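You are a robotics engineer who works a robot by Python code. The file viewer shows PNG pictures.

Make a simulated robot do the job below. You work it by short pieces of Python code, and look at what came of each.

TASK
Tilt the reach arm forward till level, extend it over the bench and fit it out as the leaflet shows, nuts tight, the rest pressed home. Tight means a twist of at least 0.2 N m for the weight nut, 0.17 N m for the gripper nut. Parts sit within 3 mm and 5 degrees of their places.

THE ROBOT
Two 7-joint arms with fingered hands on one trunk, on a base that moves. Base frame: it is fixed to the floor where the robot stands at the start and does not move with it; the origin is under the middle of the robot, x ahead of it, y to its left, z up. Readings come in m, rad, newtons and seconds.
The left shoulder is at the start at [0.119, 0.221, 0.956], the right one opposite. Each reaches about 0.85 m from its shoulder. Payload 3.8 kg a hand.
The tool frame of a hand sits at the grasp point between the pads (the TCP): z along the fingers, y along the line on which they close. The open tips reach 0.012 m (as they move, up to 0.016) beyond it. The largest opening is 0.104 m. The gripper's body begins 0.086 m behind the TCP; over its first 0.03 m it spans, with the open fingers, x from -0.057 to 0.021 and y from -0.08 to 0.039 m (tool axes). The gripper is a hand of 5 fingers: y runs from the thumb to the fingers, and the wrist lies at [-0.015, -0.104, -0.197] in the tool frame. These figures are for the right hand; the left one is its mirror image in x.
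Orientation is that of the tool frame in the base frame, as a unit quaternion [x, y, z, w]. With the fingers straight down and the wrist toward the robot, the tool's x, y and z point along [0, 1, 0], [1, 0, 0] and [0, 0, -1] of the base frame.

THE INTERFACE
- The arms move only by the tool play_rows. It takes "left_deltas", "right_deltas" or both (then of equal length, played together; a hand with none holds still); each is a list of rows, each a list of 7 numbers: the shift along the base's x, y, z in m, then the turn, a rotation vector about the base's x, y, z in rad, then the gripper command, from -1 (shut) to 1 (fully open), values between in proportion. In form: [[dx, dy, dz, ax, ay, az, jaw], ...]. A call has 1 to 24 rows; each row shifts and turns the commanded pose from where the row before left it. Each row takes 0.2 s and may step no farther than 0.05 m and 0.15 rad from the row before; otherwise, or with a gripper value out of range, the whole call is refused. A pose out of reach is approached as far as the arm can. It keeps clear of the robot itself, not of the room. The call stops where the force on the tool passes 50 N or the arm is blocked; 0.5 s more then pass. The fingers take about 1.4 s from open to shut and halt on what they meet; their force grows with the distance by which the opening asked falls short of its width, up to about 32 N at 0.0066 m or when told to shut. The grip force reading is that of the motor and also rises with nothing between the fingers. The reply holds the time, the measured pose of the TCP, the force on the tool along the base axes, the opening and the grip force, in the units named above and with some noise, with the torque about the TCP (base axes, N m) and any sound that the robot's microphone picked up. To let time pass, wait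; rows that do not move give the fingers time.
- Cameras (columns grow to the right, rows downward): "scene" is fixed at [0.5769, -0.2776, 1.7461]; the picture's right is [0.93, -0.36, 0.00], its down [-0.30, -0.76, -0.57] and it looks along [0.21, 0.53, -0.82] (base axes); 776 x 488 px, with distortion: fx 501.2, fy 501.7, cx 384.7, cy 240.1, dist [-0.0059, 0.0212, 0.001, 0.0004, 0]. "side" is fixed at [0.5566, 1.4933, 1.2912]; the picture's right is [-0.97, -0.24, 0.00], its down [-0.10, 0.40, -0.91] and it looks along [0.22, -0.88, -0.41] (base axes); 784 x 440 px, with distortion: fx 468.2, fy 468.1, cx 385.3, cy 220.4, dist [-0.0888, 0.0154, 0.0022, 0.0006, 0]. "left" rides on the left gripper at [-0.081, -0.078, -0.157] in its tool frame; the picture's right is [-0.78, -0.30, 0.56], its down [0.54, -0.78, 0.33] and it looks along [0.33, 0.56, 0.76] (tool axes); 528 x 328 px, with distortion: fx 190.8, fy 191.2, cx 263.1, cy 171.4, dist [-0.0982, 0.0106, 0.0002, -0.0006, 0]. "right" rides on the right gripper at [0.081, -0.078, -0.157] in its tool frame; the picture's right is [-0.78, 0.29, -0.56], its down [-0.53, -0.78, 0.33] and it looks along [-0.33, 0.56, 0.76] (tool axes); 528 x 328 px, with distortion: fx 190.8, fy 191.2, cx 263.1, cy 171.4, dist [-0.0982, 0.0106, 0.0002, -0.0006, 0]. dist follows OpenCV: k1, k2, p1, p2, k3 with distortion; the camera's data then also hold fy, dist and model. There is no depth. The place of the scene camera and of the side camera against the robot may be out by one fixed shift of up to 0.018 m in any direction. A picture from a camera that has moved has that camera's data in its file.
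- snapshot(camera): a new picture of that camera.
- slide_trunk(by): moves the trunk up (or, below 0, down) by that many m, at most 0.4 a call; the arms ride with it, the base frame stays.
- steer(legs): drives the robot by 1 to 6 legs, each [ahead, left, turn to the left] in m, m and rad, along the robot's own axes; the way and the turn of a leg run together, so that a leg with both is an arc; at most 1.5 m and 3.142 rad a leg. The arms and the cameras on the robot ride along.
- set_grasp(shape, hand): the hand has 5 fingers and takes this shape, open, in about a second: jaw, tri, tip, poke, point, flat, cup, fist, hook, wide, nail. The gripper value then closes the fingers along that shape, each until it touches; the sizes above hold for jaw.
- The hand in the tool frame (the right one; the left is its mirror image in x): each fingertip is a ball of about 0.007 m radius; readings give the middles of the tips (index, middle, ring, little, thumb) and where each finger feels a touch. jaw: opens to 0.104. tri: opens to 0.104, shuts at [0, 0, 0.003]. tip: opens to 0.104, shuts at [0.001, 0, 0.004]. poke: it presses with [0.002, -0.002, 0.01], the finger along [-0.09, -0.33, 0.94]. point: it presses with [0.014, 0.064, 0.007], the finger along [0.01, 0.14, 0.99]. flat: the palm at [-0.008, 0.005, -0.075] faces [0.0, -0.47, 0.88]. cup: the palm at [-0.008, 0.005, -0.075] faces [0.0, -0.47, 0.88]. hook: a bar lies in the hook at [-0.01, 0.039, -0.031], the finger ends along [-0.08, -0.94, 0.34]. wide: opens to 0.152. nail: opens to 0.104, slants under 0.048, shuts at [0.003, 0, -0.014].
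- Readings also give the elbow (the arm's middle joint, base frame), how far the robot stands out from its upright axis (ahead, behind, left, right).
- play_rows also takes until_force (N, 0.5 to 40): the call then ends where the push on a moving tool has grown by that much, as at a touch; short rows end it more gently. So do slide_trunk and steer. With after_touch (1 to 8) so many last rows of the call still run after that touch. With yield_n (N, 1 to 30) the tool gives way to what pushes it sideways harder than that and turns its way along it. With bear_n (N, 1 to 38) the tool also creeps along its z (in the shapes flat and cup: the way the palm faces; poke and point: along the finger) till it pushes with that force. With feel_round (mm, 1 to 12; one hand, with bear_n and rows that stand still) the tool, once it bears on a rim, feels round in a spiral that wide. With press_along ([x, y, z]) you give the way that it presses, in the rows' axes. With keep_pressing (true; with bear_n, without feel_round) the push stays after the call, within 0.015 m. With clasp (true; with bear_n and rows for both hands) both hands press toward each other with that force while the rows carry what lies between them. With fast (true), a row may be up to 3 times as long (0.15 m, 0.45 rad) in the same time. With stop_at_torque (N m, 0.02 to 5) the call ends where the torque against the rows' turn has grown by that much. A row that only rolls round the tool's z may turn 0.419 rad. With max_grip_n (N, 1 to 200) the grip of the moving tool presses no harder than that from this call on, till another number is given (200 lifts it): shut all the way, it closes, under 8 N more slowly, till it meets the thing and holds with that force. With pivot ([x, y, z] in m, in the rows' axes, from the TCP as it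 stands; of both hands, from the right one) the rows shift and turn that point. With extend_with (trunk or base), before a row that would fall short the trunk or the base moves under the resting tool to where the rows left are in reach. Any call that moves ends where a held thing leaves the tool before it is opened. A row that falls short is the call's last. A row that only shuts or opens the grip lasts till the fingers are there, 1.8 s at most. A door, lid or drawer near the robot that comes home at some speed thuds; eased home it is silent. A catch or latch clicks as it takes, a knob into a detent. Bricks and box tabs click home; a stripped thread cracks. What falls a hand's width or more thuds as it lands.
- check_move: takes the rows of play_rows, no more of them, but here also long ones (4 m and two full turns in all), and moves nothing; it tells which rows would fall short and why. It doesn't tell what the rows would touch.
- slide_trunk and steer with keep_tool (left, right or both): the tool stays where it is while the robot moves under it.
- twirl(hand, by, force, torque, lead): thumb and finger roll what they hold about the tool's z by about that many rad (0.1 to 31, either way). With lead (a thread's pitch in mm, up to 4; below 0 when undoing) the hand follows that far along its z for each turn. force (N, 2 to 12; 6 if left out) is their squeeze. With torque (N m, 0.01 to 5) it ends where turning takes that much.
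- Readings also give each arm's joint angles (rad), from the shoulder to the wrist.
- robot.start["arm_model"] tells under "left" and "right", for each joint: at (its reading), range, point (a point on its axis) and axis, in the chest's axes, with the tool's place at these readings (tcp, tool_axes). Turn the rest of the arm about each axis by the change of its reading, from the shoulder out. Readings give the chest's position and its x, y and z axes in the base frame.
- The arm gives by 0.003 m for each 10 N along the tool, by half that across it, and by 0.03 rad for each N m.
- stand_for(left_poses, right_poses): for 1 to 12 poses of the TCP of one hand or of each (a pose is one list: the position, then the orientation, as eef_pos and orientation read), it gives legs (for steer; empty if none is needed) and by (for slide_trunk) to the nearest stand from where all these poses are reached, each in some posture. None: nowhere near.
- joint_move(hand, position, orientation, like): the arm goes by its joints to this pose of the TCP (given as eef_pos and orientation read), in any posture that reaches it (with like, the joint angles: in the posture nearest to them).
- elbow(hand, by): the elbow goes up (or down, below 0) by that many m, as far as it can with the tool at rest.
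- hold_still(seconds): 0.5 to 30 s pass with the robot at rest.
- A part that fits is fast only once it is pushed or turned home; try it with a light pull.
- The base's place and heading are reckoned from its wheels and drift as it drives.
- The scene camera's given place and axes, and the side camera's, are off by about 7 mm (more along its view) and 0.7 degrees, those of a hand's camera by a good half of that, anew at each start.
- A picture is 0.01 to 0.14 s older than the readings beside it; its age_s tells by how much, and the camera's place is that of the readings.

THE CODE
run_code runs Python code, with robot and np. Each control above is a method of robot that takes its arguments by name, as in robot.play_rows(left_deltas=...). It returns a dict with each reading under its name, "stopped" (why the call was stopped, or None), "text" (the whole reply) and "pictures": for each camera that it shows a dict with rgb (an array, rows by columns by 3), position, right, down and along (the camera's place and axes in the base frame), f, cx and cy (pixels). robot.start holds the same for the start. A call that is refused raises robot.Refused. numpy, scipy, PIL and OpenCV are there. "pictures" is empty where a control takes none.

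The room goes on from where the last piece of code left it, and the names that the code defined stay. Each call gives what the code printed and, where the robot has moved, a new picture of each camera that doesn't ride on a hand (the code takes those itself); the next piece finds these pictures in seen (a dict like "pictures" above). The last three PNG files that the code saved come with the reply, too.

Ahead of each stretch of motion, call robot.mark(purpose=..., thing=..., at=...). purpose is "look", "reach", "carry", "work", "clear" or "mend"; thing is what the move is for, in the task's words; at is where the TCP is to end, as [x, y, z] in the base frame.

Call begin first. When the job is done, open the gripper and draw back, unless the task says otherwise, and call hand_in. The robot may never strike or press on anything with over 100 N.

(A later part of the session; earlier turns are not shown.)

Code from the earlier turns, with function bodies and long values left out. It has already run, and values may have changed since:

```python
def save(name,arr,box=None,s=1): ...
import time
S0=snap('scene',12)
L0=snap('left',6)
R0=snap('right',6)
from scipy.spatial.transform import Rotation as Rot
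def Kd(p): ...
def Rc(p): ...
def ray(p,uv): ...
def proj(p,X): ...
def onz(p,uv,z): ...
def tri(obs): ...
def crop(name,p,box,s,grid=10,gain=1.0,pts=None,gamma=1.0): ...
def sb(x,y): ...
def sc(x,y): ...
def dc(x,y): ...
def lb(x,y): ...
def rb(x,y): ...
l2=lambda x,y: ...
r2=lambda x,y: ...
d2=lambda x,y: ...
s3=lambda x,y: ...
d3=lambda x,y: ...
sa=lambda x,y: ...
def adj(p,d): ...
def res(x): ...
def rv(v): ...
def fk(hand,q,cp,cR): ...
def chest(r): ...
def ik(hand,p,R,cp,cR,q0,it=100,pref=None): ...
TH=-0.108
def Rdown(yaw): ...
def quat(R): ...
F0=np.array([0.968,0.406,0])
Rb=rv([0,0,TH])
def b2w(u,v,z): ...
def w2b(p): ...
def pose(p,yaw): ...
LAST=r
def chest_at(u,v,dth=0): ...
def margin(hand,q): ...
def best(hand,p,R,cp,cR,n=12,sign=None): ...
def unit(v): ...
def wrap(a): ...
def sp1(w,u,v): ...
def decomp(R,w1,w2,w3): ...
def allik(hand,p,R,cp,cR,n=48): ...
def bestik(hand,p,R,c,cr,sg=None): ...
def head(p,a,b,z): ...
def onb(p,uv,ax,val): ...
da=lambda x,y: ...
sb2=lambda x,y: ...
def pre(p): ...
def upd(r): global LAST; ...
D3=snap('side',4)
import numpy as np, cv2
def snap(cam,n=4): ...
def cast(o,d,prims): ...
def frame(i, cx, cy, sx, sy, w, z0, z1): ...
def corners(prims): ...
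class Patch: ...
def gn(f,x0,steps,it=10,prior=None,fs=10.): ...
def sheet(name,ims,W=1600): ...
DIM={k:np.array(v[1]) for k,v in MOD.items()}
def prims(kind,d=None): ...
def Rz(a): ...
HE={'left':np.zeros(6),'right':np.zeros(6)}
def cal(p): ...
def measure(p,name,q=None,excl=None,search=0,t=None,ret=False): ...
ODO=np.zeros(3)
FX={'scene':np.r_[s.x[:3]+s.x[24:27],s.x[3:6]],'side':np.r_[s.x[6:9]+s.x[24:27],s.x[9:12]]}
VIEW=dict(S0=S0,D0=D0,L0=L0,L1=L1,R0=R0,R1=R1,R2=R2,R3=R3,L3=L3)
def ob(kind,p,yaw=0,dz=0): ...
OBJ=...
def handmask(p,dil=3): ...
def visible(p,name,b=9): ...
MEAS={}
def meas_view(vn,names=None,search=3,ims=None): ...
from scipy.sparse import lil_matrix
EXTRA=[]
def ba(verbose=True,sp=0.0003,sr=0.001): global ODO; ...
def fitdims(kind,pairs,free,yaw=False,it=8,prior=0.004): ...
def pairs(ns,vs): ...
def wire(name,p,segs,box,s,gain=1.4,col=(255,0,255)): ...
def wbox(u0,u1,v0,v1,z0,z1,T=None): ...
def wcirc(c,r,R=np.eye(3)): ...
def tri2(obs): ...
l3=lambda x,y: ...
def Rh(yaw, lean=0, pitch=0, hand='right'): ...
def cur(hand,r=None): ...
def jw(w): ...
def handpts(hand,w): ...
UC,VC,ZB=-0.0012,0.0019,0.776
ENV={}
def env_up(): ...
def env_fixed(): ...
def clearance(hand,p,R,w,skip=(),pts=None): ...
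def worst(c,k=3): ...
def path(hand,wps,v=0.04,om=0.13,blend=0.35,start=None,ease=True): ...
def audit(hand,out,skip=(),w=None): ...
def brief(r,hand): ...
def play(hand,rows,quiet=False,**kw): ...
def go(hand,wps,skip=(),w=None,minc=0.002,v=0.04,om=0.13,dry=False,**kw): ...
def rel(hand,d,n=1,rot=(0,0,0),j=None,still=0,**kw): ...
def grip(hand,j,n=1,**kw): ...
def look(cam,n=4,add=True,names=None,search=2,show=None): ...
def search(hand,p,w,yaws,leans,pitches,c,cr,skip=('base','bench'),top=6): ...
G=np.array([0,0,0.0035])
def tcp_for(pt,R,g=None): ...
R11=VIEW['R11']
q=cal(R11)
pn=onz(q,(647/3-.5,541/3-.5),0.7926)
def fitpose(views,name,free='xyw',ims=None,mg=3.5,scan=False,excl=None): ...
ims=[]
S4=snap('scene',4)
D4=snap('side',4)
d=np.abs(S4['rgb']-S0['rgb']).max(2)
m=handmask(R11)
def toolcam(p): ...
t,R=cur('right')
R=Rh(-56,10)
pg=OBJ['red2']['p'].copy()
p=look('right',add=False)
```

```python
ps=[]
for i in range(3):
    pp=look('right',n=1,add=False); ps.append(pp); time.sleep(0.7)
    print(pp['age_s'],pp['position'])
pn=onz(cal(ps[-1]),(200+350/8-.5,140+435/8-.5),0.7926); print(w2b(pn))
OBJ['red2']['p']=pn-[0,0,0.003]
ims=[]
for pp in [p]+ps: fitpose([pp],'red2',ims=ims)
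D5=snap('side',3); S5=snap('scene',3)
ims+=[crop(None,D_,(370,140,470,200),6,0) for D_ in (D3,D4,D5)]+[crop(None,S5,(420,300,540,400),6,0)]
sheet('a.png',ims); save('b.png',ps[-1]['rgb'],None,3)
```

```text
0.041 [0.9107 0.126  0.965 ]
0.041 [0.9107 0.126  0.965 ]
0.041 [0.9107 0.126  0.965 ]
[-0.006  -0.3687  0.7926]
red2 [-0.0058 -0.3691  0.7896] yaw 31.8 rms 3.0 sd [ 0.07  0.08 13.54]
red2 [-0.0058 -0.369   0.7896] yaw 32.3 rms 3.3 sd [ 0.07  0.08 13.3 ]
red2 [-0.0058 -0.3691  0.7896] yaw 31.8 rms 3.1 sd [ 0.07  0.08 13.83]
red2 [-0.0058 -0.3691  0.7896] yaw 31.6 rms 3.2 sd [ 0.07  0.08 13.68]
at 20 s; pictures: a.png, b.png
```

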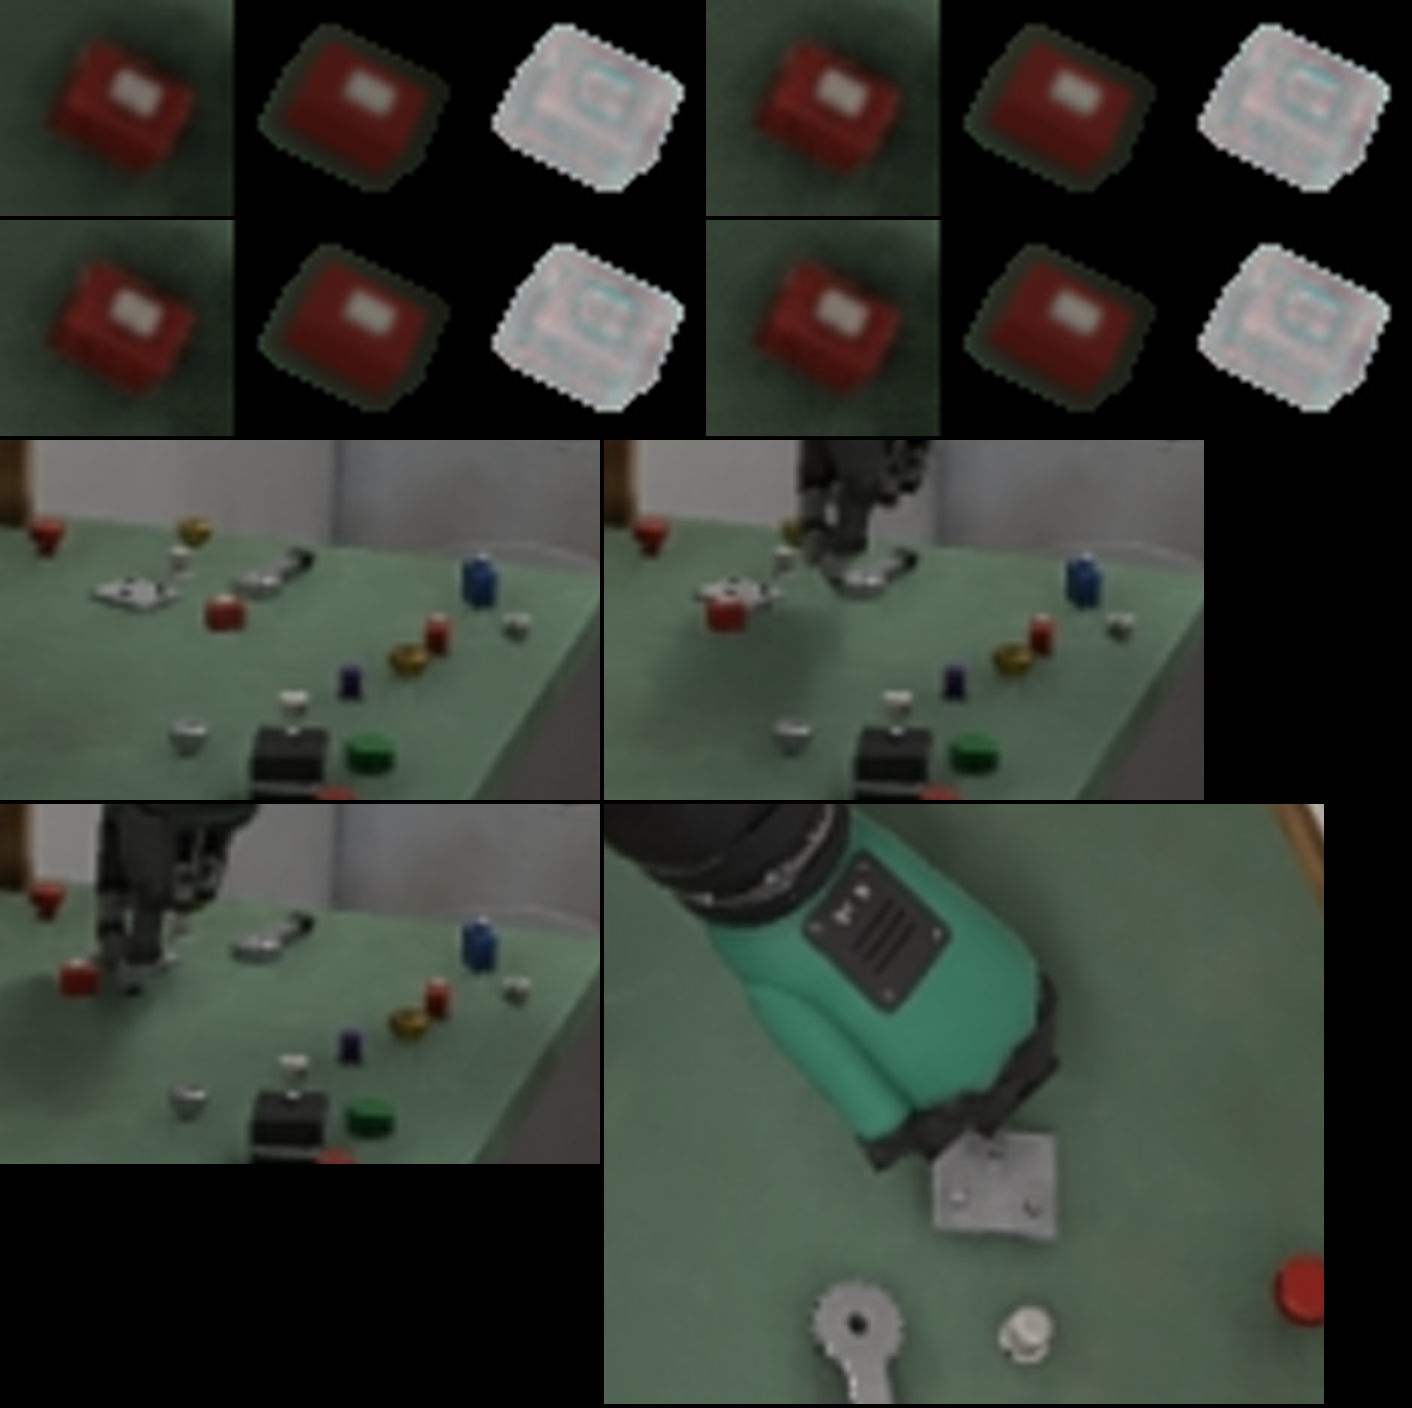

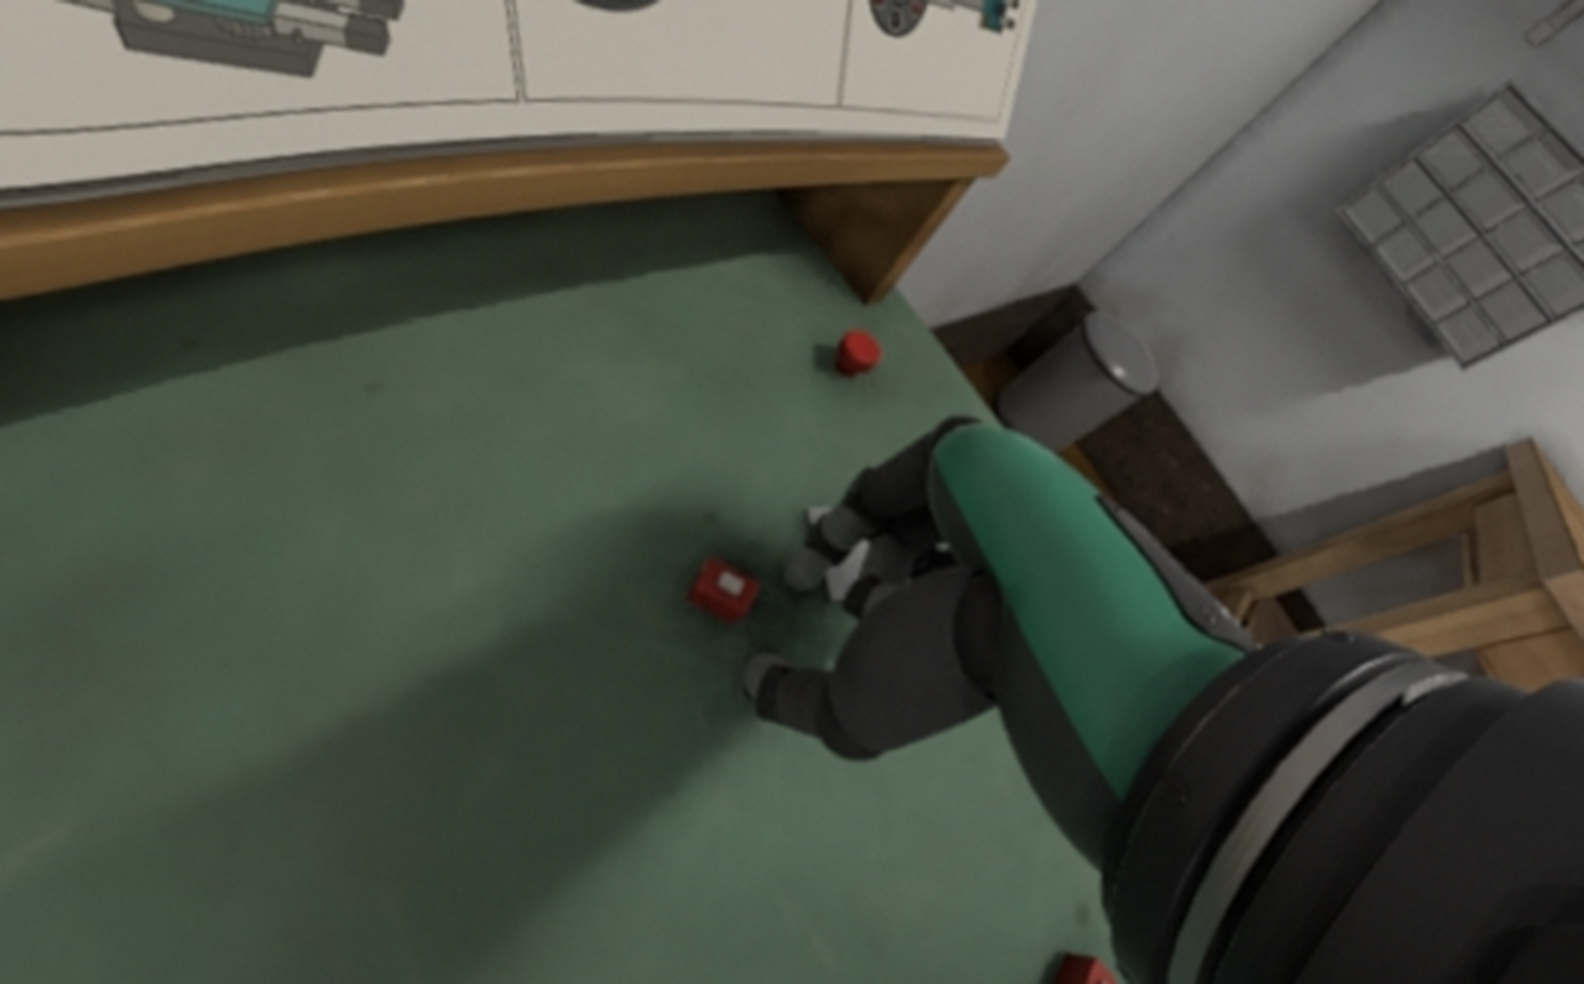

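```python
OBJ['red2']['p'],OBJ['red2']['yaw']=fitpose([p],'red2')
R=Rh(-58,10); pg=OBJ['red2']['p'].copy(); pg[2]=0.777+0.0125
robot.mark(purpose="reach",thing="first red switch",at=tcp_for(pg-[0,0,0.002],R).tolist())
r=go('right',[(tcp_for(pg,R),R,None,0.012)],skip=('red2',))
r=rel('right',[0,0,-0.010],10,until_force=1.5)
p=look('right',add=False); save('a.png',p['rgb'],(200,140,330,260),8)
t,R_=cur('right'); print([ (t+R_@np.array(LAST['right_fingertips'][i])) for i in (0,4)]); fitpose([p],'red2')
```

```text
red2 [-0.0058 -0.3691  0.7896] yaw 31.8 rms 3.0 sd [ 0.07  0.08 13.54]
rows 4 clear [('bench', 7.0), ('white', 58.2), ('shelf', 72.9), ('leaf', 82.3)] ik [0.67, 0.75, 0.75]
right t 20.7 stop: None | b [-0.0058 -0.3686  0.7943] yaw -57.9 z [ 0.147  0.093 -0.985] F [-1.3 -0.3 -0.4] T [0.   0.06 0.01] w 0.0288 g 0.1 tips [-0.0001, 0.0209, 0.0034] [-0.0003, -0.0223, 0.0031] elb [-0.4  -0.44  0.99] q [ 0.65  0.98 -0.65  1.76  0.41 -1.43  1.62]
   > right joints allow a turn about the tool's z of: [1.92, -1.222]
right t 22.2 stop: stopped in row 5 (right hand): the force on the tool changed by as much as was asked; the commanded pose now lies on the row's line, as far along as the tool got | b [-0.0057 -0.3704  0.7922] yaw -57.9 z [ 0.147  0.093 -0.985] F [0.2 0.4 1.1] T [ 0.    0.06 -0.01] w 0.0286 g 0.1 tips [-0.0001, 0.0209, 0.0034] [-0.0003, -0.0223, 0.0031] elb [-0.4  -0.45  0.99] q [ 0.65  0.98 -0.65  1.76  0.41 -1.42  1.63]
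   > right_touch: [-, -, -, -, [-0.0053, -0.0243, 0.0108]]
   > right joints allow a turn about the tool's z of: [1.92, -1.222]
   > stopped in row 5 (right hand): the force on the tool changed by as much as was asked; the commanded pose now lies on the row's line, as far along as the tool got
[array([0.932 , 0.0198, 0.7888]), array([0.9129, 0.0586, 0.7891])]
red2 [-0.0064 -0.3704  0.7896] yaw 34.6 rms 5.0 sd [ 0.17  0.19 31.02]
at 22 s; pictures: scene, side, a.png
```

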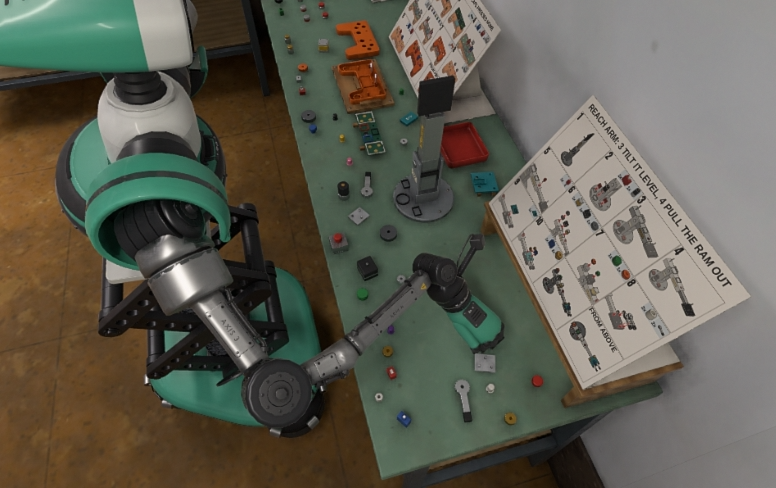

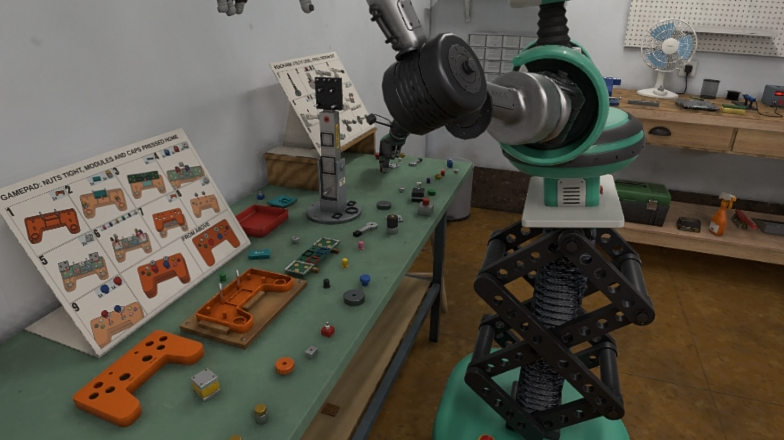

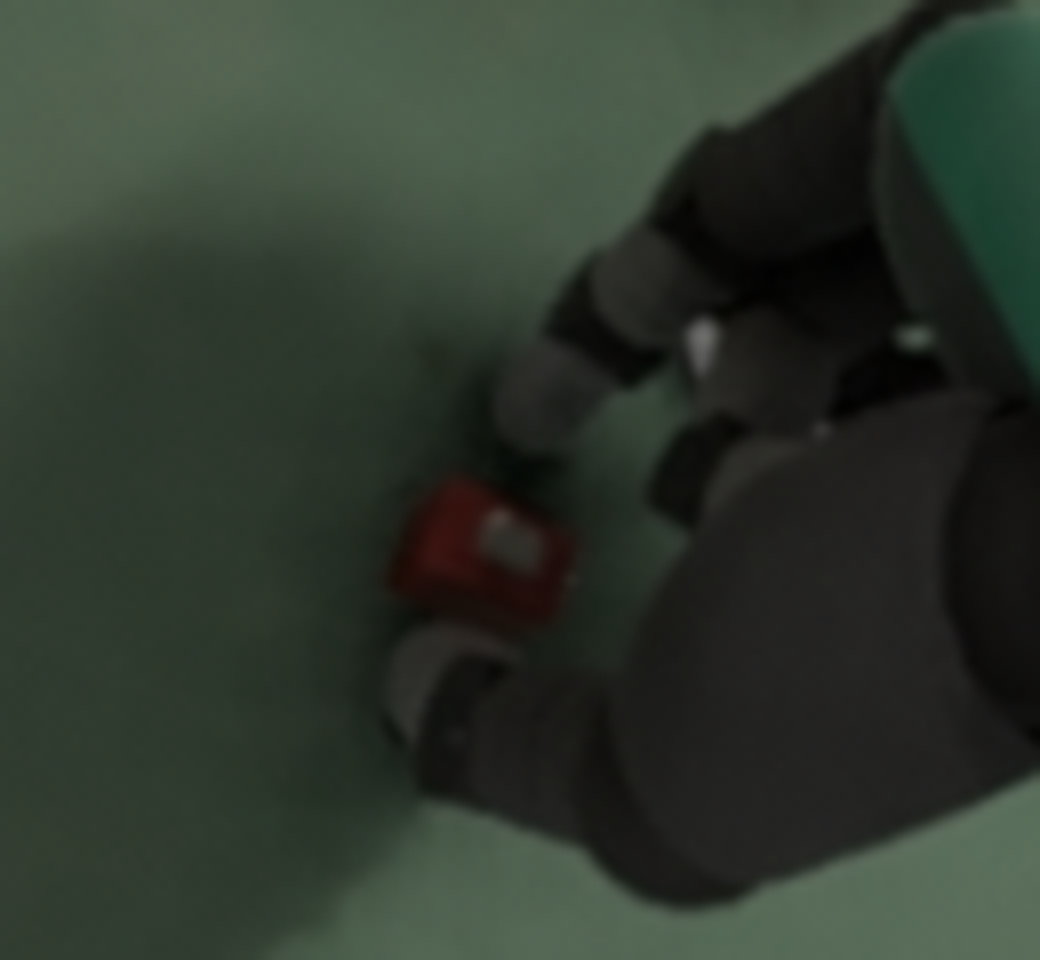

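```python
src5=r'''
for c in HE:
    if len(HE[c])==6: HE[c]=np.r_[HE[c],0,0,0]
for c in FX:
    if len(FX[c])==6: FX[c]=np.r_[FX[c],0,0,0]
def cal(p):
    c=p['cam']
    if c in HE:
        R=Rc(p); d=HE[c]; q=adj(p,np.r_[R@d[:3],R@d[3:6]])
        if p.get('old'): q=adj(q,np.r_[Rz(ODO[2])@(q['position']-F0)+F0-q['position']+[ODO[0],ODO[1],0],0,0,ODO[2]])
        if 'dp' in p: q=adj(q,p['dp'])
    else: d=FX[c]; q=adj(p,d[:6])
    q['f']=p['f']*(1+d[6]); q['fy']=p['fy']*(1+d[6]); q['cx']=p['cx']+d[7]*200; q['cy']=p['cy']+d[8]*200
    return q
NOM={}
def nomcam(h):
    o=[(cur(h,p['read']),p) for p in VIEW.values() if p['cam']==h and 'read' in p]
    if not o: return None
    NOM[h]=(np.mean([R.T@(p['position']-t) for (t,R),p in o],0),Rot.from_matrix([R.T@Rc(p) for (t,R),p in o]).mean().as_matrix()); return NOM[h]
def toolpose(p):
    # tool pose of a view, with the view's own correction
    h=p['cam']; q=adj(p,p['dp']) if 'dp' in p else p; R=Rc(q)@NOM[h][1].T; return q['position']-R@NOM[h][0],R
TIPS=[]   # (hand, tool point, pixel, sigma)
def tipcam(h):
    p=dict([v for v in VIEW.values() if v['cam']==h][-1]); p.pop('dp',None); p.pop('old',None); p['position']=NOM[h][0]; p['right'],p['down'],p['along']=NOM[h][1].T; return cal(p)
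def ba(verbose=True,sp=0.0003,sr=0.001,fix=False):
    global ODO
    from scipy.optimize._numdiff import approx_derivative,group_columns
    vs=[v for v in VIEW if any(k[0]==v for k in MEAS)]; ns=[n for n in OBJ if sum(k[1]==n for k in MEAS)>=2]; hv=[v for v in vs if VIEW[v]['cam'] in HE]
    x0=np.r_[HE['left'],HE['right'],FX['scene'],FX['side'],ODO,np.ravel([VIEW[v].get('dp',np.zeros(6)) for v in hv]),np.ravel([OBJ[n]['p'] for n in ns])]
    nv=39+6*len(hv); per={v:[(ns.index(k[1]),MEAS[k][0]) for k in MEAS if k[0]==v and k[1] in ns] for v in vs}
    idx={v:np.array([a for a,b in per[v]],int) for v in vs}; uv={v:np.array([b for a,b in per[v]]).reshape(-1,2) for v in vs}
    vs=[v for v in vs if len(idx[v])]; EX=[e for e in EXTRA if e[0] in ns]
    def setx(x):
        global ODO
        HE['left'],HE['right'],FX['scene'],FX['side']=x[:36].reshape(4,9).copy(); ODO=x[36:39].copy()
        for i,v in enumerate(hv): VIEW[v]['dp']=x[39+6*i:45+6*i].copy()
    def f(x):
        setx(x); X=x[nv:].reshape(-1,3); r=[((proj(cal(VIEW[v]),X[idx[v]])-uv[v])/0.15).ravel() for v in vs]
        r+=[x[:18]/np.tile([.003,.003,.005]+[.006]*3+[.003]*3,2),x[18:36]/np.tile([.015]*6+[.003]*3,2),x[36:39]/0.02,x[39:nv]/np.tile([sp]*3+[sr]*3,len(hv))]
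        r+=[np.array([(X[ns.index(n)][2]-z)/sg]) for n,z,sg in EX]
        r+=[(proj(tipcam(h),pt)-px)/sg for h,pt,px,sg in TIPS]
        return np.concatenate(r)
    m=len(f(x0)); S=lil_matrix((m,len(x0)),dtype=int); k=0
    for v in vs:
        c=VIEW[v]['cam']; b=9*['left','right','scene','side'].index(c); n=2*len(idx[v]); S[k:k+n,b:b+9]=1
        if VIEW[v].get('old'): S[k:k+n,36:39]=1
        if v in hv: S[k:k+n,39+6*hv.index(v):45+6*hv.index(v)]=1
        for j,i in enumerate(idx[v]): S[k+2*j:k+2*j+2,nv+3*i:nv+3*i+3]=1
        k+=n
    for i in range(nv): S[k+i,i]=1
    for j,(n,z,sg) in enumerate(EX): S[k+nv+j,nv+3*ns.index(n)+2]=1
    for j,tp in enumerate(TIPS): b=9*(tp[0]=='right'); i0=k+nv+len(EX)+2*j; S[i0:i0+2,b:b+9]=1
    S=S.tocsr(); G_=group_columns(S); x=x0.copy()
    for it in range(12):
        r=f(x); J=approx_derivative(f,x,method='2-point',abs_step=1e-6,sparsity=(S,G_),f0=r).toarray()
        w=np.ones(len(r)); w[:k]=1/(1+(r[:k]/(2.0 if it>1 else 8))**2)
        H=J.T@(J*w[:,None]); dx=-np.linalg.solve(H,J.T@(w*r)); x=x+dx
        if abs(dx).max()<3e-5 and it>2: break
    r=f(x); C=np.sqrt(np.diag(np.linalg.inv(H)))
    for i,n in enumerate(ns): OBJ[n]['p']=x[nv+3*i:nv+3*i+3].copy(); OBJ[n]['sd']=C[nv+3*i:nv+3*i+3]
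    if verbose:
        print('HE L',np.round(HE['left']*1e3,1),np.round(C[:3]*1e3,1),'R',np.round(HE['right']*1e3,1),np.round(C[9:12]*1e3,1),'extra',np.round(r[k+nv:],1))
        k=0
        for v in vs:
            n=2*len(idx[v]); e=r[k:k+n].reshape(-1,2)*.15; k+=n
            if verbose>1 or v in vs[-2:]: print(v,len(e),'med',np.round(np.median(np.hypot(*e.T)),2),'dp',np.round(VIEW[v].get('dp',np.zeros(1))*1e3,1),[(ns[i],np.round(np.hypot(*ee),1).item()) for i,ee in zip(idx[v],e) if np.hypot(*ee)>.5])
'''
exec(src5)
def addview(p,names=None,search=2,mask=None,ims=None):
    VIEW[p['name']]=p
    if mask is not None: p['mask']=mask
    meas_view(p['name'],names,search,ims)
OBJ['stepper']['flat']=False
R14=p; R12=ps[0]
for v in (R12,R14): addview(v,['redcap'])
addview(R12,['red2'],mask=np.zeros((328,528),bool)); meas_view('R11',['red1'])
print(nomcam('right'),[ (np.round(1e3*(toolpose(v)[0]-cur('right',v['read'])[0]),1)) for v in (R11,R12,R14)])
# fingertip ball outline
im=crop(None,R14,(252,175,284,205),24,5,gain=3.0)
cv2.circle(im,(int((268.1-252+.5)*24),int((189.5-175+.5)*24)),int(6.4*24),(255,0,255),1)
ba(2); print([(n,round(OBJ[n]['p'][2]-DIM[OBJ[n]['kind']][2 if n[:3]=='red' else 1],4)) for n in('green','weight1','spacer1','spacer2','red1')])
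print(proj(tipcam('right'),[-0.0001,0.0209,0.0034]),proj(tipcam('right'),[-0.0003,-0.0223,0.0031]))
im2=crop(None,R14,(240,208,272,240),24,5,gain=3.0,pts=[proj(tipcam('right'),[-0.0003,-0.0223,0.0031]),proj(tipcam('right'),[-0.0053,-0.0243,0.0108]),proj(tipcam('right'),[0.0053,-0.0243,0.0108])])
sheet('a.png',[im,im2])
```

```text
(array([ 0.0822, -0.077 , -0.1573]), array([[-0.7763, -0.5346, -0.334 ],
       [ 0.2959, -0.7769,  0.5558],
       [-0.5566,  0.3326,  0.7613]])) [array([ 0.3,  0.7, -0.9]), array([ 0.3, -0.1,  1.1]), array([-0.6, -0.5, -0.5])]
HE L [ 1.4 -0.1  1.4 -7.3  5.5 -5.1 -0.7 -2.4 -1.9] [2.1 1.7 2.8] R [ 0.  -2.2 -5.7 -8.7 -7.1 -0.7 -1.3 -2.  -1.8] [1.5 1.1 2.6] extra []
S0 22 med 0.07 dp [0.] []
D0 17 med 0.09 dp [0.] []
L0 17 med 0.11 dp [ 0.2 -0.   0.1 -0.8 -1.6  1.1] [('greynut2', 1.3)]
L1 18 med 0.1 dp [-0.1  0.  -0.1  0.2  1.4 -0.3] [('greynut2', 1.3)]
R0 16 med 0.08 dp [ 0.  -0.  -0.2 -0.8  0.5 -0.6] []
R1 19 med 0.09 dp [-0.  -0.   0.   0.2 -0.  -0.1] []
R2 7 med 0.12 dp [-0.1  0.1  0.1  0.6  0.1  0.3] [('brass2', 1.0)]
R3 13 med 0.05 dp [ 0.   0.   0.3 -0.1 -0.4  0.7] []
L3 11 med 0.12 dp [-0.1  0.   0.   0.4  0.4 -0.7] []
R11 4 med 0.04 dp [-0.2 -0.1 -0.1 -0.2  0.3 -0.9] []
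R13 1 med 0.04 dp [-0.1 -0.1  0.  -0.2  0.1 -0.2] []
R16 1 med 0.15 dp [ 0.3  0.2 -0.1  0.6 -0.5  0.7] []
[('green', np.float64(0.7789)), ('weight1', np.float64(0.78)), ('spacer1', np.float64(0.7787)), ('spacer2', np.float64(0.7787)), ('red1', np.float64(0.7804))]
[267.1011 190.8684] [254.7855 227.5418]
at 22 s; pictures: a.png
```

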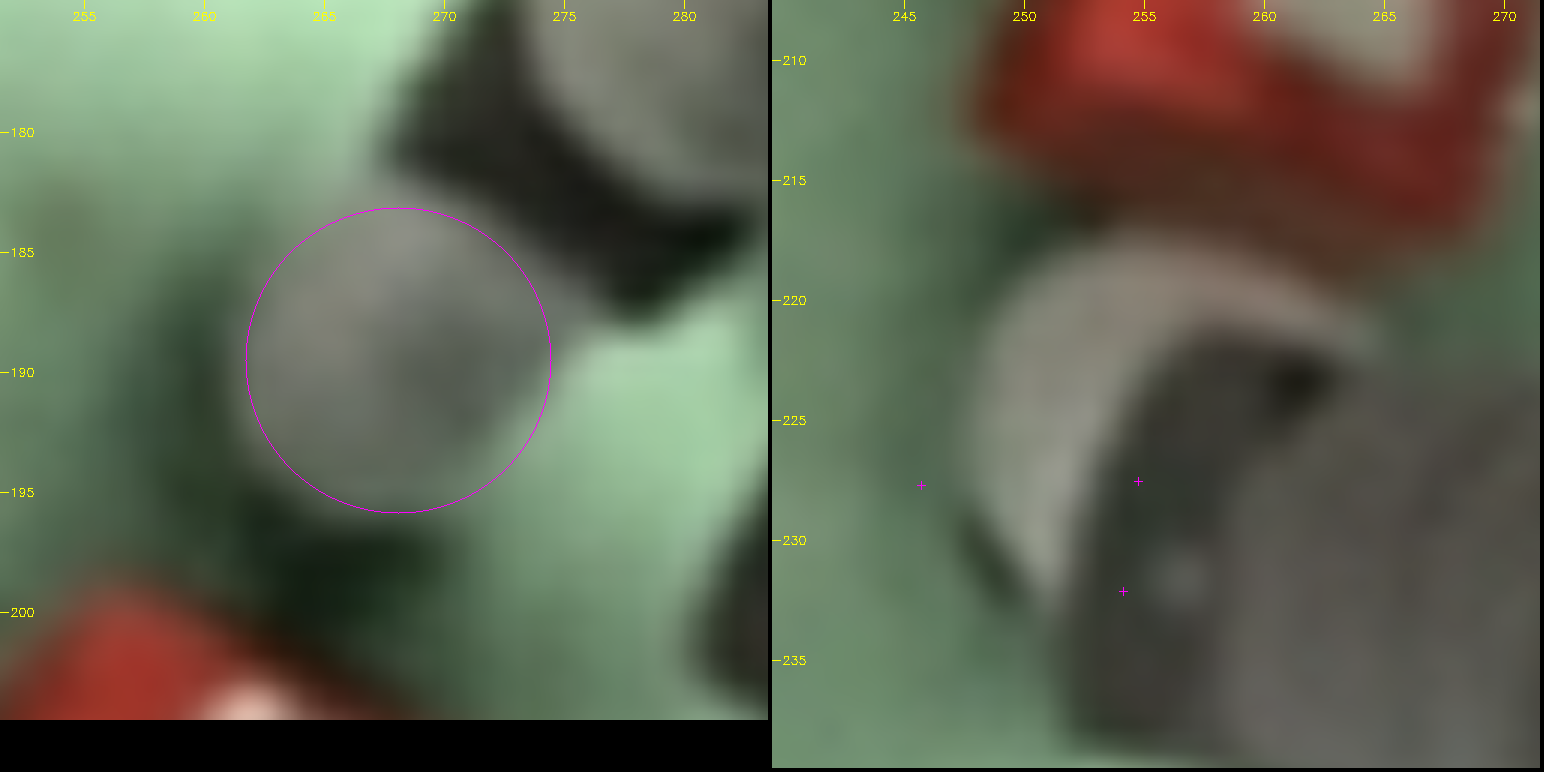

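```python
R0['read']=robot.start; L0['read']=robot.start
def nomcam(h):
    o=[(cur(h,p['read']),p) for p in VIEW.values() if p['cam']==h and 'read' in p]
    nom=np.array([0.081 if h=='right' else -0.081,-0.078,-0.157])
    NOM[h]=(np.mean([R.T@(p['position']-t) for (t,R),p in o]+[nom]*5,0),Rot.from_matrix([R.T@Rc(p) for (t,R),p in o]).mean().as_matrix()); return NOM[h]
print(nomcam('right')[0],nomcam('left')[0])
TIPS[:]=[('right',np.array([-0.0001,0.0209,0.0034]),np.array([268.4,188.9]),0.8),('right',np.array([-0.0003,-0.0223,0.0031]),np.array([255.5,225.1]),0.8)]
t,R_=toolpose(R14); zb=(t+R_@[-0.0053,-0.0243,0.0108])[2]; print('bench',zb)
EXTRA[:]=[('green',zb+0.012,0.001),('red1',zb+0.013,0.001),('weight1',zb+0.0106,0.001),('spacer1',zb+0.010,0.001)]
ba(2,sp=0.0002,sr=0.0007)
ZB=zb
for n in ('green','red1','red2','weight1','spacer1','sock1','sock2','ring'): print(n,w2b(OBJ[n]['p']))
OBJ['red2']['p'][2]=OBJ['red1']['p'][2]; OBJ['red2']['p'],OBJ['red2']['yaw']=fitpose([R12],'red2')
pp,yy=fitpose([R14],'red2'); t,R_=toolpose(R14); print('tool',w2b(t),'part in tool',R_.T@(pp-[0,0,0.003]-t))
```

```text
[ 0.0813 -0.0774 -0.1571] [-0.081  -0.0781 -0.1568]
bench 0.7803385976942909
HE L [ 0.6  0.6  0.5 -8.3  4.9 -5.2 -0.7 -2.5 -1.4] [1.6 1.5 1.8] R [-0.3 -1.4 -6.6 -8.2 -8.1 -0.7 -1.  -2.7 -0.9] [0.6 0.6 0.9] extra [-0.9  0.1  0.2 -0.9 -1.7  0.9 -0.9  1.1]
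S0 22 med 0.07 dp [0.] []
D0 17 med 0.09 dp [0.] []
L0 17 med 0.13 dp [ 0.1 -0.   0.1 -0.5 -1.6  0.9] [('greynut2', 1.3)]
L1 18 med 0.11 dp [-0.1  0.  -0.1  0.2  1.3 -0.3] [('greynut2', 1.2)]
R0 16 med 0.08 dp [ 0.  -0.  -0.1 -0.6  0.4 -0.4] []
R1 19 med 0.08 dp [-0.  -0.   0.   0.2  0.  -0. ] []
R2 7 med 0.13 dp [-0.   0.   0.   0.3  0.1  0.3] [('brass2', 1.0)]
R3 13 med 0.05 dp [ 0.1  0.1  0.2  0.3 -0.9  0.5] []
L3 11 med 0.13 dp [-0.   0.   0.   0.3  0.3 -0.5] []
R11 4 med 0.05 dp [-0.2 -0.1 -0.  -0.2  0.5 -0.5] [('redcap', 0.6)]
R13 1 med 0.08 dp [-0.1 -0.   0.  -0.2  0.1 -0.2] []
R16 1 med 0.3 dp [ 0.2  0.1 -0.1  0.4 -0.3  0.5] []
green [-0.2138 -0.2176  0.7914]
red1 [-0.2028 -0.3995  0.7934]
red2 [-0.0058 -0.3691  0.7896]
weight1 [-0.1161 -0.0785  0.7911]
spacer1 [-0.1581 -0.2754  0.7894]
sock1 [-0.0351  0.0465  0.7969]
sock2 [-0.0353 -0.0409  0.7963]
ring [-0.0557  0.0029  0.7968]
red2 [-0.0065 -0.3669  0.7934] yaw 31.9 rms 3.4 sd [ 0.08  0.08 13.85]
red2 [-0.0063 -0.3675  0.7934] yaw 35.0 rms 5.0 sd [ 0.17  0.18 29.45]
tool [-0.0051 -0.3707  0.7919] part in tool [ 0.0004 -0.0033  0.0016]
at 22 s; pictures: none, as the robot has not moved
```

```python
UC,VC=-0.0035,0.0029
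def env_up():
    ENV.clear(); dz=0.0035
    ENV.update(tower=(UC-.028,UC+.028,VC-.019,VC+.019,0.77,0.931+dz),boom=(UC-.021,UC+.021,VC-.018,VC+.022,0.82,1.056+dz),headp=(UC-.035,UC+.035,VC-.008,VC+.04,1.056+dz,1.135+dz),post=(UC-.003,UC+.003,VC,VC+.058,0.849+dz,0.856+dz),base=(UC-.065,UC+.065,VC-.065,VC+.065,0.77,0.7925))
    env_fixed()
env_up()
def now(hand):
    p=robot.snapshot(camera=hand)['pictures'][hand]; p['cam']=hand; return toolpose(p)
_path=path
def path(hand,wps,v=0.04,om=0.13,start=None,ease=True): return _path(hand,wps,v,om,start=start or now(hand),ease=ease)
pg=OBJ['red2']['p'].copy(); pg[2]=ZB+0.0098; R=Rh(-57.5,10)
t,R_=now('right'); d=tcp_for(pg,R)-t; print(d)
r=rel('right',d,2)
r=grip('right',-1,max_grip_n=12)
p=look('right',add=False); save('a.png',np.clip(p['rgb']*2,0,255),(200,140,330,260),8); print(w2b(toolpose(p)[0]))
```

```text
[-0.0013  0.0038  0.0015]
right t 23.0 stop: None | b [-0.0068 -0.3667  0.7936] yaw -57.9 z [ 0.149  0.094 -0.984] F [ 0.3  0.2 -0.7] T [-0.    0.02 -0.02] w 0.0286 g 0.0 tips [-0.0001, 0.0209, 0.0034] [-0.0003, -0.0223, 0.0031] elb [-0.4  -0.45  0.99] q [ 0.64  0.98 -0.65  1.78  0.41 -1.44  1.64]
   > right joints allow a turn about the tool's z of: [1.92, -1.222]
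right t 24.7 stop: None | b [-0.0066 -0.3665  0.7933] yaw -57.9 z [ 0.149  0.094 -0.984] F [0.6 1.2 1. ] T [ 0.02 -0.01 -0.02] w 0.012 g 12.0 tips [0.003, 0.0115, 0.0043] [0.0007, -0.0104, 0.0021] elb [-0.4  -0.45  0.99] q [ 0.64  0.98 -0.65  1.78  0.41 -1.44  1.64]
   > left_mean force: [-0.14, 0.02, 0.08]
   > right_mean force: [-0.09, -0.05, 0.21]
   > right_touch: [[0.0025, 0.0071, 0.0029], -, -, -, [0.0012, -0.0056, 0.0027]]
   > right joints allow a turn about the tool's z of: [1.92, -1.222]
[-0.008  -0.3665  0.7941]
at 25 s; pictures: scene, side, a.png
```

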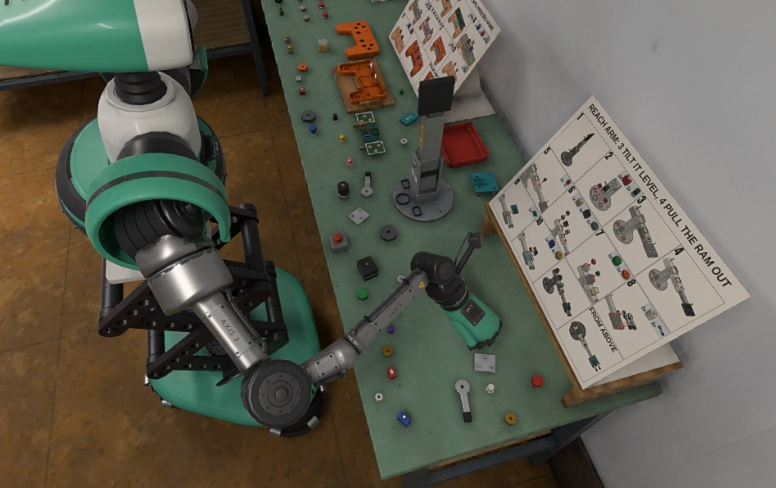

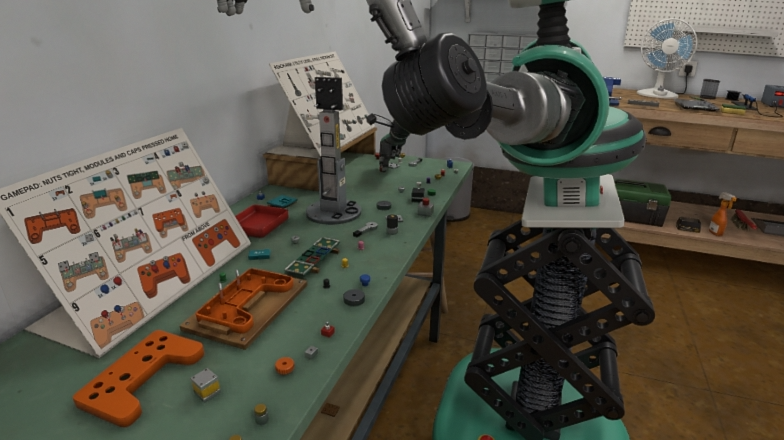

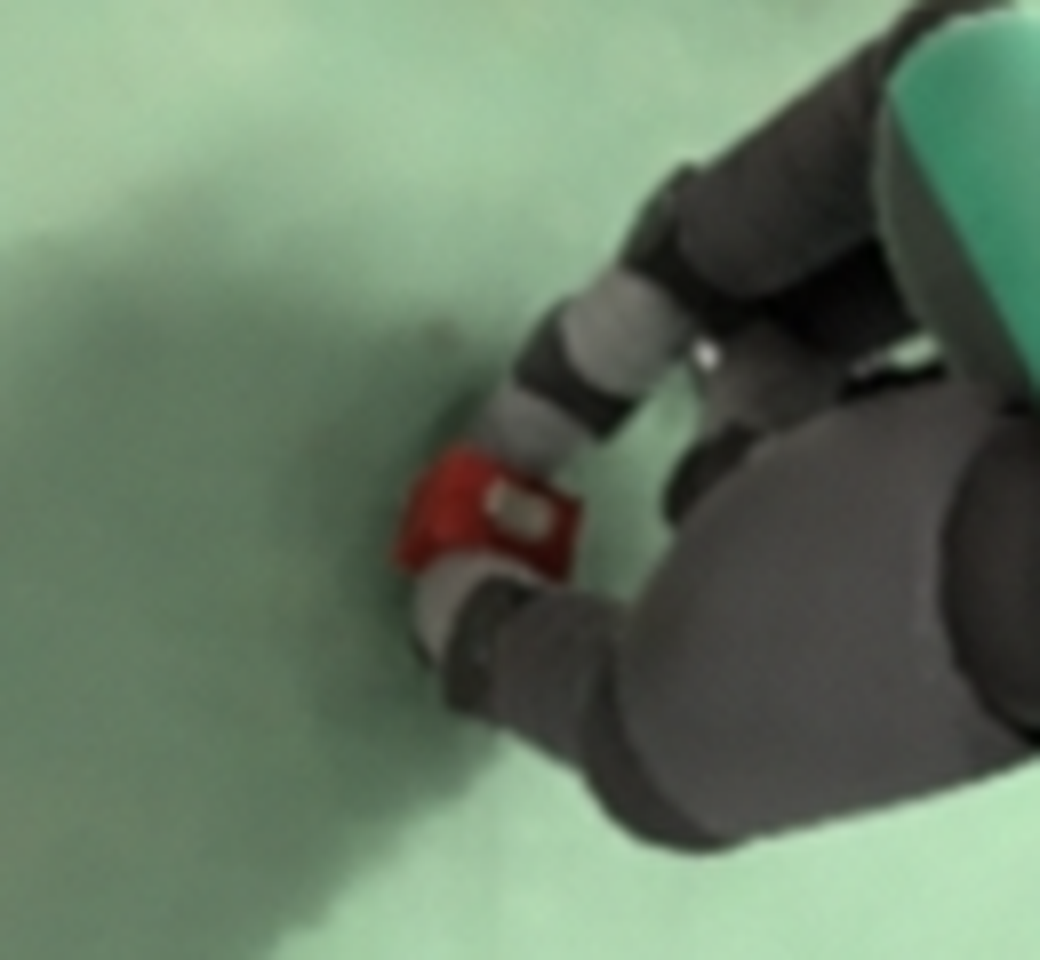

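```python
src6=r'''
def fingerocc(p):
    h=p['cam']; t,R=toolpose(p); ft=p['read'][h+'_fingertips']; s=1 if h=='right' else -1
    I=np.array(ft[0]); T=np.array(ft[4]); di=unit([0.1*s,0.55,-0.8]); dt=unit([0.0,-0.25,-1.0])
    return [(t+R@(I+di*k),0.0076,0) for k in np.arange(0,0.0301,0.003)],[(t+R@(T+dt*k),0.0078,1) for k in np.arange(0,0.0301,0.003)]
def sph(o,d,L):
    T=np.full(len(d),np.inf); N=np.zeros((len(d),3)); a=(d*d).sum(1)
    for c,r,i in L:
        oc=o-c; b=d@oc; D=b*b-a*(oc@oc-r*r); t=(-b-np.sqrt(np.maximum(D,0)))/a; m=(D>0)&(t<T); T[m]=t[m]; N[m]=(oc+d[m]*t[m,None])/r
    return T,N
class HPatch(Patch):
    def setocc(s,occs,pr,R,t,dil=1.3):
        o=s.p['position']; d=s.dc@Rc(s.p).T; s.occ=[sph(o,d,L) for L in occs]
        T0=cast(R.T@(o-t),d@R,pr)[0]
        for T,N in s.occ:
            front=s.dn0(T<T0)>0.3
            if dil>0:
                edge=cv2.distanceTransform((~front).astype(np.uint8),cv2.DIST_L2,5)<=dil
                # keep the border where the part itself hides the finger
                hid=cv2.dilate((s.dn0((T0<T)&np.isfinite(T))>0.3).astype(np.uint8),np.ones((5,5),np.uint8))>0
                s.mask&=~(edge&~hid)
    def dn0(s,a): return cv2.resize(a.reshape(s.h*s.ss,s.w*s.ss).astype(np.float32),(s.w,s.h),interpolation=cv2.INTER_AREA)
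    def res(s,prims,R,t,cam=None):
        cam=s.p; o=R.T@(cam['position']-t); d=s.dc@(R.T@Rc(cam)).T
        T,ID,NX,keys=cast(o,d,prims); B=[]; bg=ID<0
        for To,N in getattr(s,'occ',[]):
            m=To<T; ID=np.where(m,-2,ID); bg&=~m; B+=[s.dn(m),s.dn(m*N[:,0]),s.dn(m*N[:,1]),s.dn(m*N[:,2])]
        b0=s.dn(bg); B+=[b0,b0*s.px,b0*s.py,b0*s.px*s.py*3,b0*s.px**2*3,b0*s.py**2*3]
        for k,i in keys.items():
            m=ID==i
            if not m.any(): continue
            b=s.dn(m); B.append(b)
            if k[1]=='s': B+=[s.dn(m*NX[:,0]),s.dn(m*NX[:,1])]
            elif k[0]==0: B+=[b*s.px*.5,b*s.py*.5]
        Bf=np.stack(B,-1); A=Bf[s.mask].astype(float); y=s.img[s.mask].astype(float)
        mu=y.mean(0); c=np.linalg.solve(A.T@A+0.003*np.eye(A.shape[1]),A.T@(y-mu)); s.syn=Bf@c+mu
        r=A@c+mu-y; l=r.mean(1,keepdims=True)
        return (l*0.8+(r-l)*1.3).ravel()
def fit6(views,kind,t0,R0,ps=(0.004,0.004,0.0006),pr_=(0.1,0.1,0.15),ims=None,occ=True,mg=2.5,it=2,hand=None,excl=None):
    pr=prims(kind); x=np.zeros(6)
    for k in range(it):
        P=[]
        for p in views:
            R=rv(Rb@x[3:])@R0; t=t0+Rb@x[:3]; pa=HPatch(cal(p),pr,R,t,mg=mg,excl=excl)
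            if occ: pa.setocc(fingerocc(hand or views[0]),pr,R,t)
            P.append(pa)
        xs=x.copy(); sg=np.r_[ps,pr_]
        f=lambda y:np.r_[np.concatenate([pa.res(pr,rv(Rb@y[3:])@R0,t0+Rb@y[:3]) for pa in P]),np.repeat(y/sg*3,16)]
        x,rms,sd=gn(f,xs,[.0003]*3+[.02]*3,12,fs=6.)
    R=rv(Rb@x[3:])@R0; t=t0+Rb@x[:3]
    if ims is not None:
        for pa in P:
            g=110/max(20,np.percentile(pa.img[pa.mask],90)); pa.img=pa.img*g; pa.syn=pa.syn*g; ims.append(pa.show())
    Rl=Rb.T@R
    print(kind,'at',w2b(t),'yaw %.1f'%np.degrees(np.arctan2(Rl[1,0],Rl[0,0])),'tilt(u,v)',np.round(np.degrees(Rl[:2,2]),1),'rms %.1f'%rms,'sd',np.round(sd[:3]*1e3,2),np.round(np.degrees(sd[3:]),1))
    return t,R
HELD={}
def sethold(p,t,R):
    tt,RR=toolpose(p); HELD[p['cam']]=(RR.T@(t-tt),RR.T@R); print('in tool',HELD[p['cam']][0])
def heldpose(p):
    tt,RR=toolpose(p); a,B=HELD[p['cam']]; return tt+RR@a,RR@B
def tool_for(hand,t,R):
    a,B=HELD[hand]; RR=R@B.T; return t-RR@a,RR
'''
exec(src6)
ims=[]; p=look('right',n=8,add=False)
t,R=fit6([p],'red',OBJ['red2']['p'],Rz(OBJ['red2']['yaw']),ims=ims); sethold(p,t,R)
sheet('a.png',ims)
```

```text
red at [-0.0072 -0.3684  0.7935] yaw 36.9 tilt(u,v) [-1.6 -3.6] rms 2.1 sd [0.11 0.22 0.24] [1.2 1.2 1.1]
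in tool [-0.0004  0.0021  0.0006]
at 25 s; pictures: a.png
```

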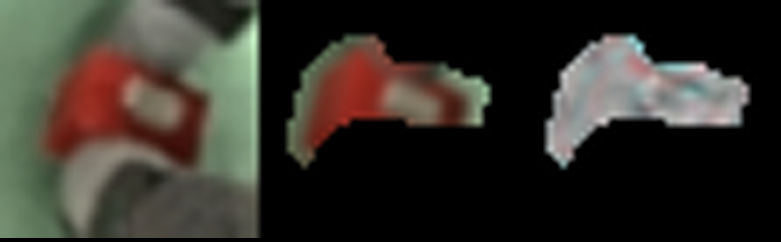

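```python
def circ_overlay(p,L,box,s,gain=2.0,im=None,col=(255,0,255)):
    q=cal(p); im=crop(None,p,box,s,10,gain=gain) if im is None else im
    for c,r in L:
        v=unit(c-q['position']); e1=unit(np.cross(v,[0,0,1.]));e2=np.cross(v,e1)
        uv=(proj(q,np.array([c+r*(e1*np.cos(a)+e2*np.sin(a)) for a in np.linspace(0,2*np.pi,25)]))-box[:2]+0.5)*s
        cv2.polylines(im,[np.round(uv*16).astype(np.int32)],False,col,1,cv2.LINE_AA,4)
    return im
tt,RR=toolpose(p); ft=LAST['right_fingertips']; I=np.array(ft[0]);T=np.array(ft[4])
L=[(I,.0076),(I+.017*unit([0.1,.75,-.65]),.008),(T,.0076),(T+.014*unit([0,-.55,-.83]),.008),(T+.028*unit([0,-.55,-.83]),.009)]
im=circ_overlay(p,[(tt+RR@c,r) for c,r in L],(230,135,340,255),7)
H_=handpts('right',0.008)
im2=circ_overlay(p,[(tt+RR@h[:3],h[3]) for h in H_[:24]],(230,135,340,255),7)
D6=snap('side',6);S6=snap('scene',6)
im3=circ_overlay(D6,[(tt+RR@h[:3],h[3]) for h in H_[[0,3,7,11,12,15,19,23,26,29,32,35,38,41,44,47,50]]],(355,100,425,180),9,gain=2.2)
im4=crop(None,D6,(355,100,425,180),9,gain=2.2)
sheet('a.png',[im,im2,im3,im4])
```

```text
at 25 s; pictures: a.png
```

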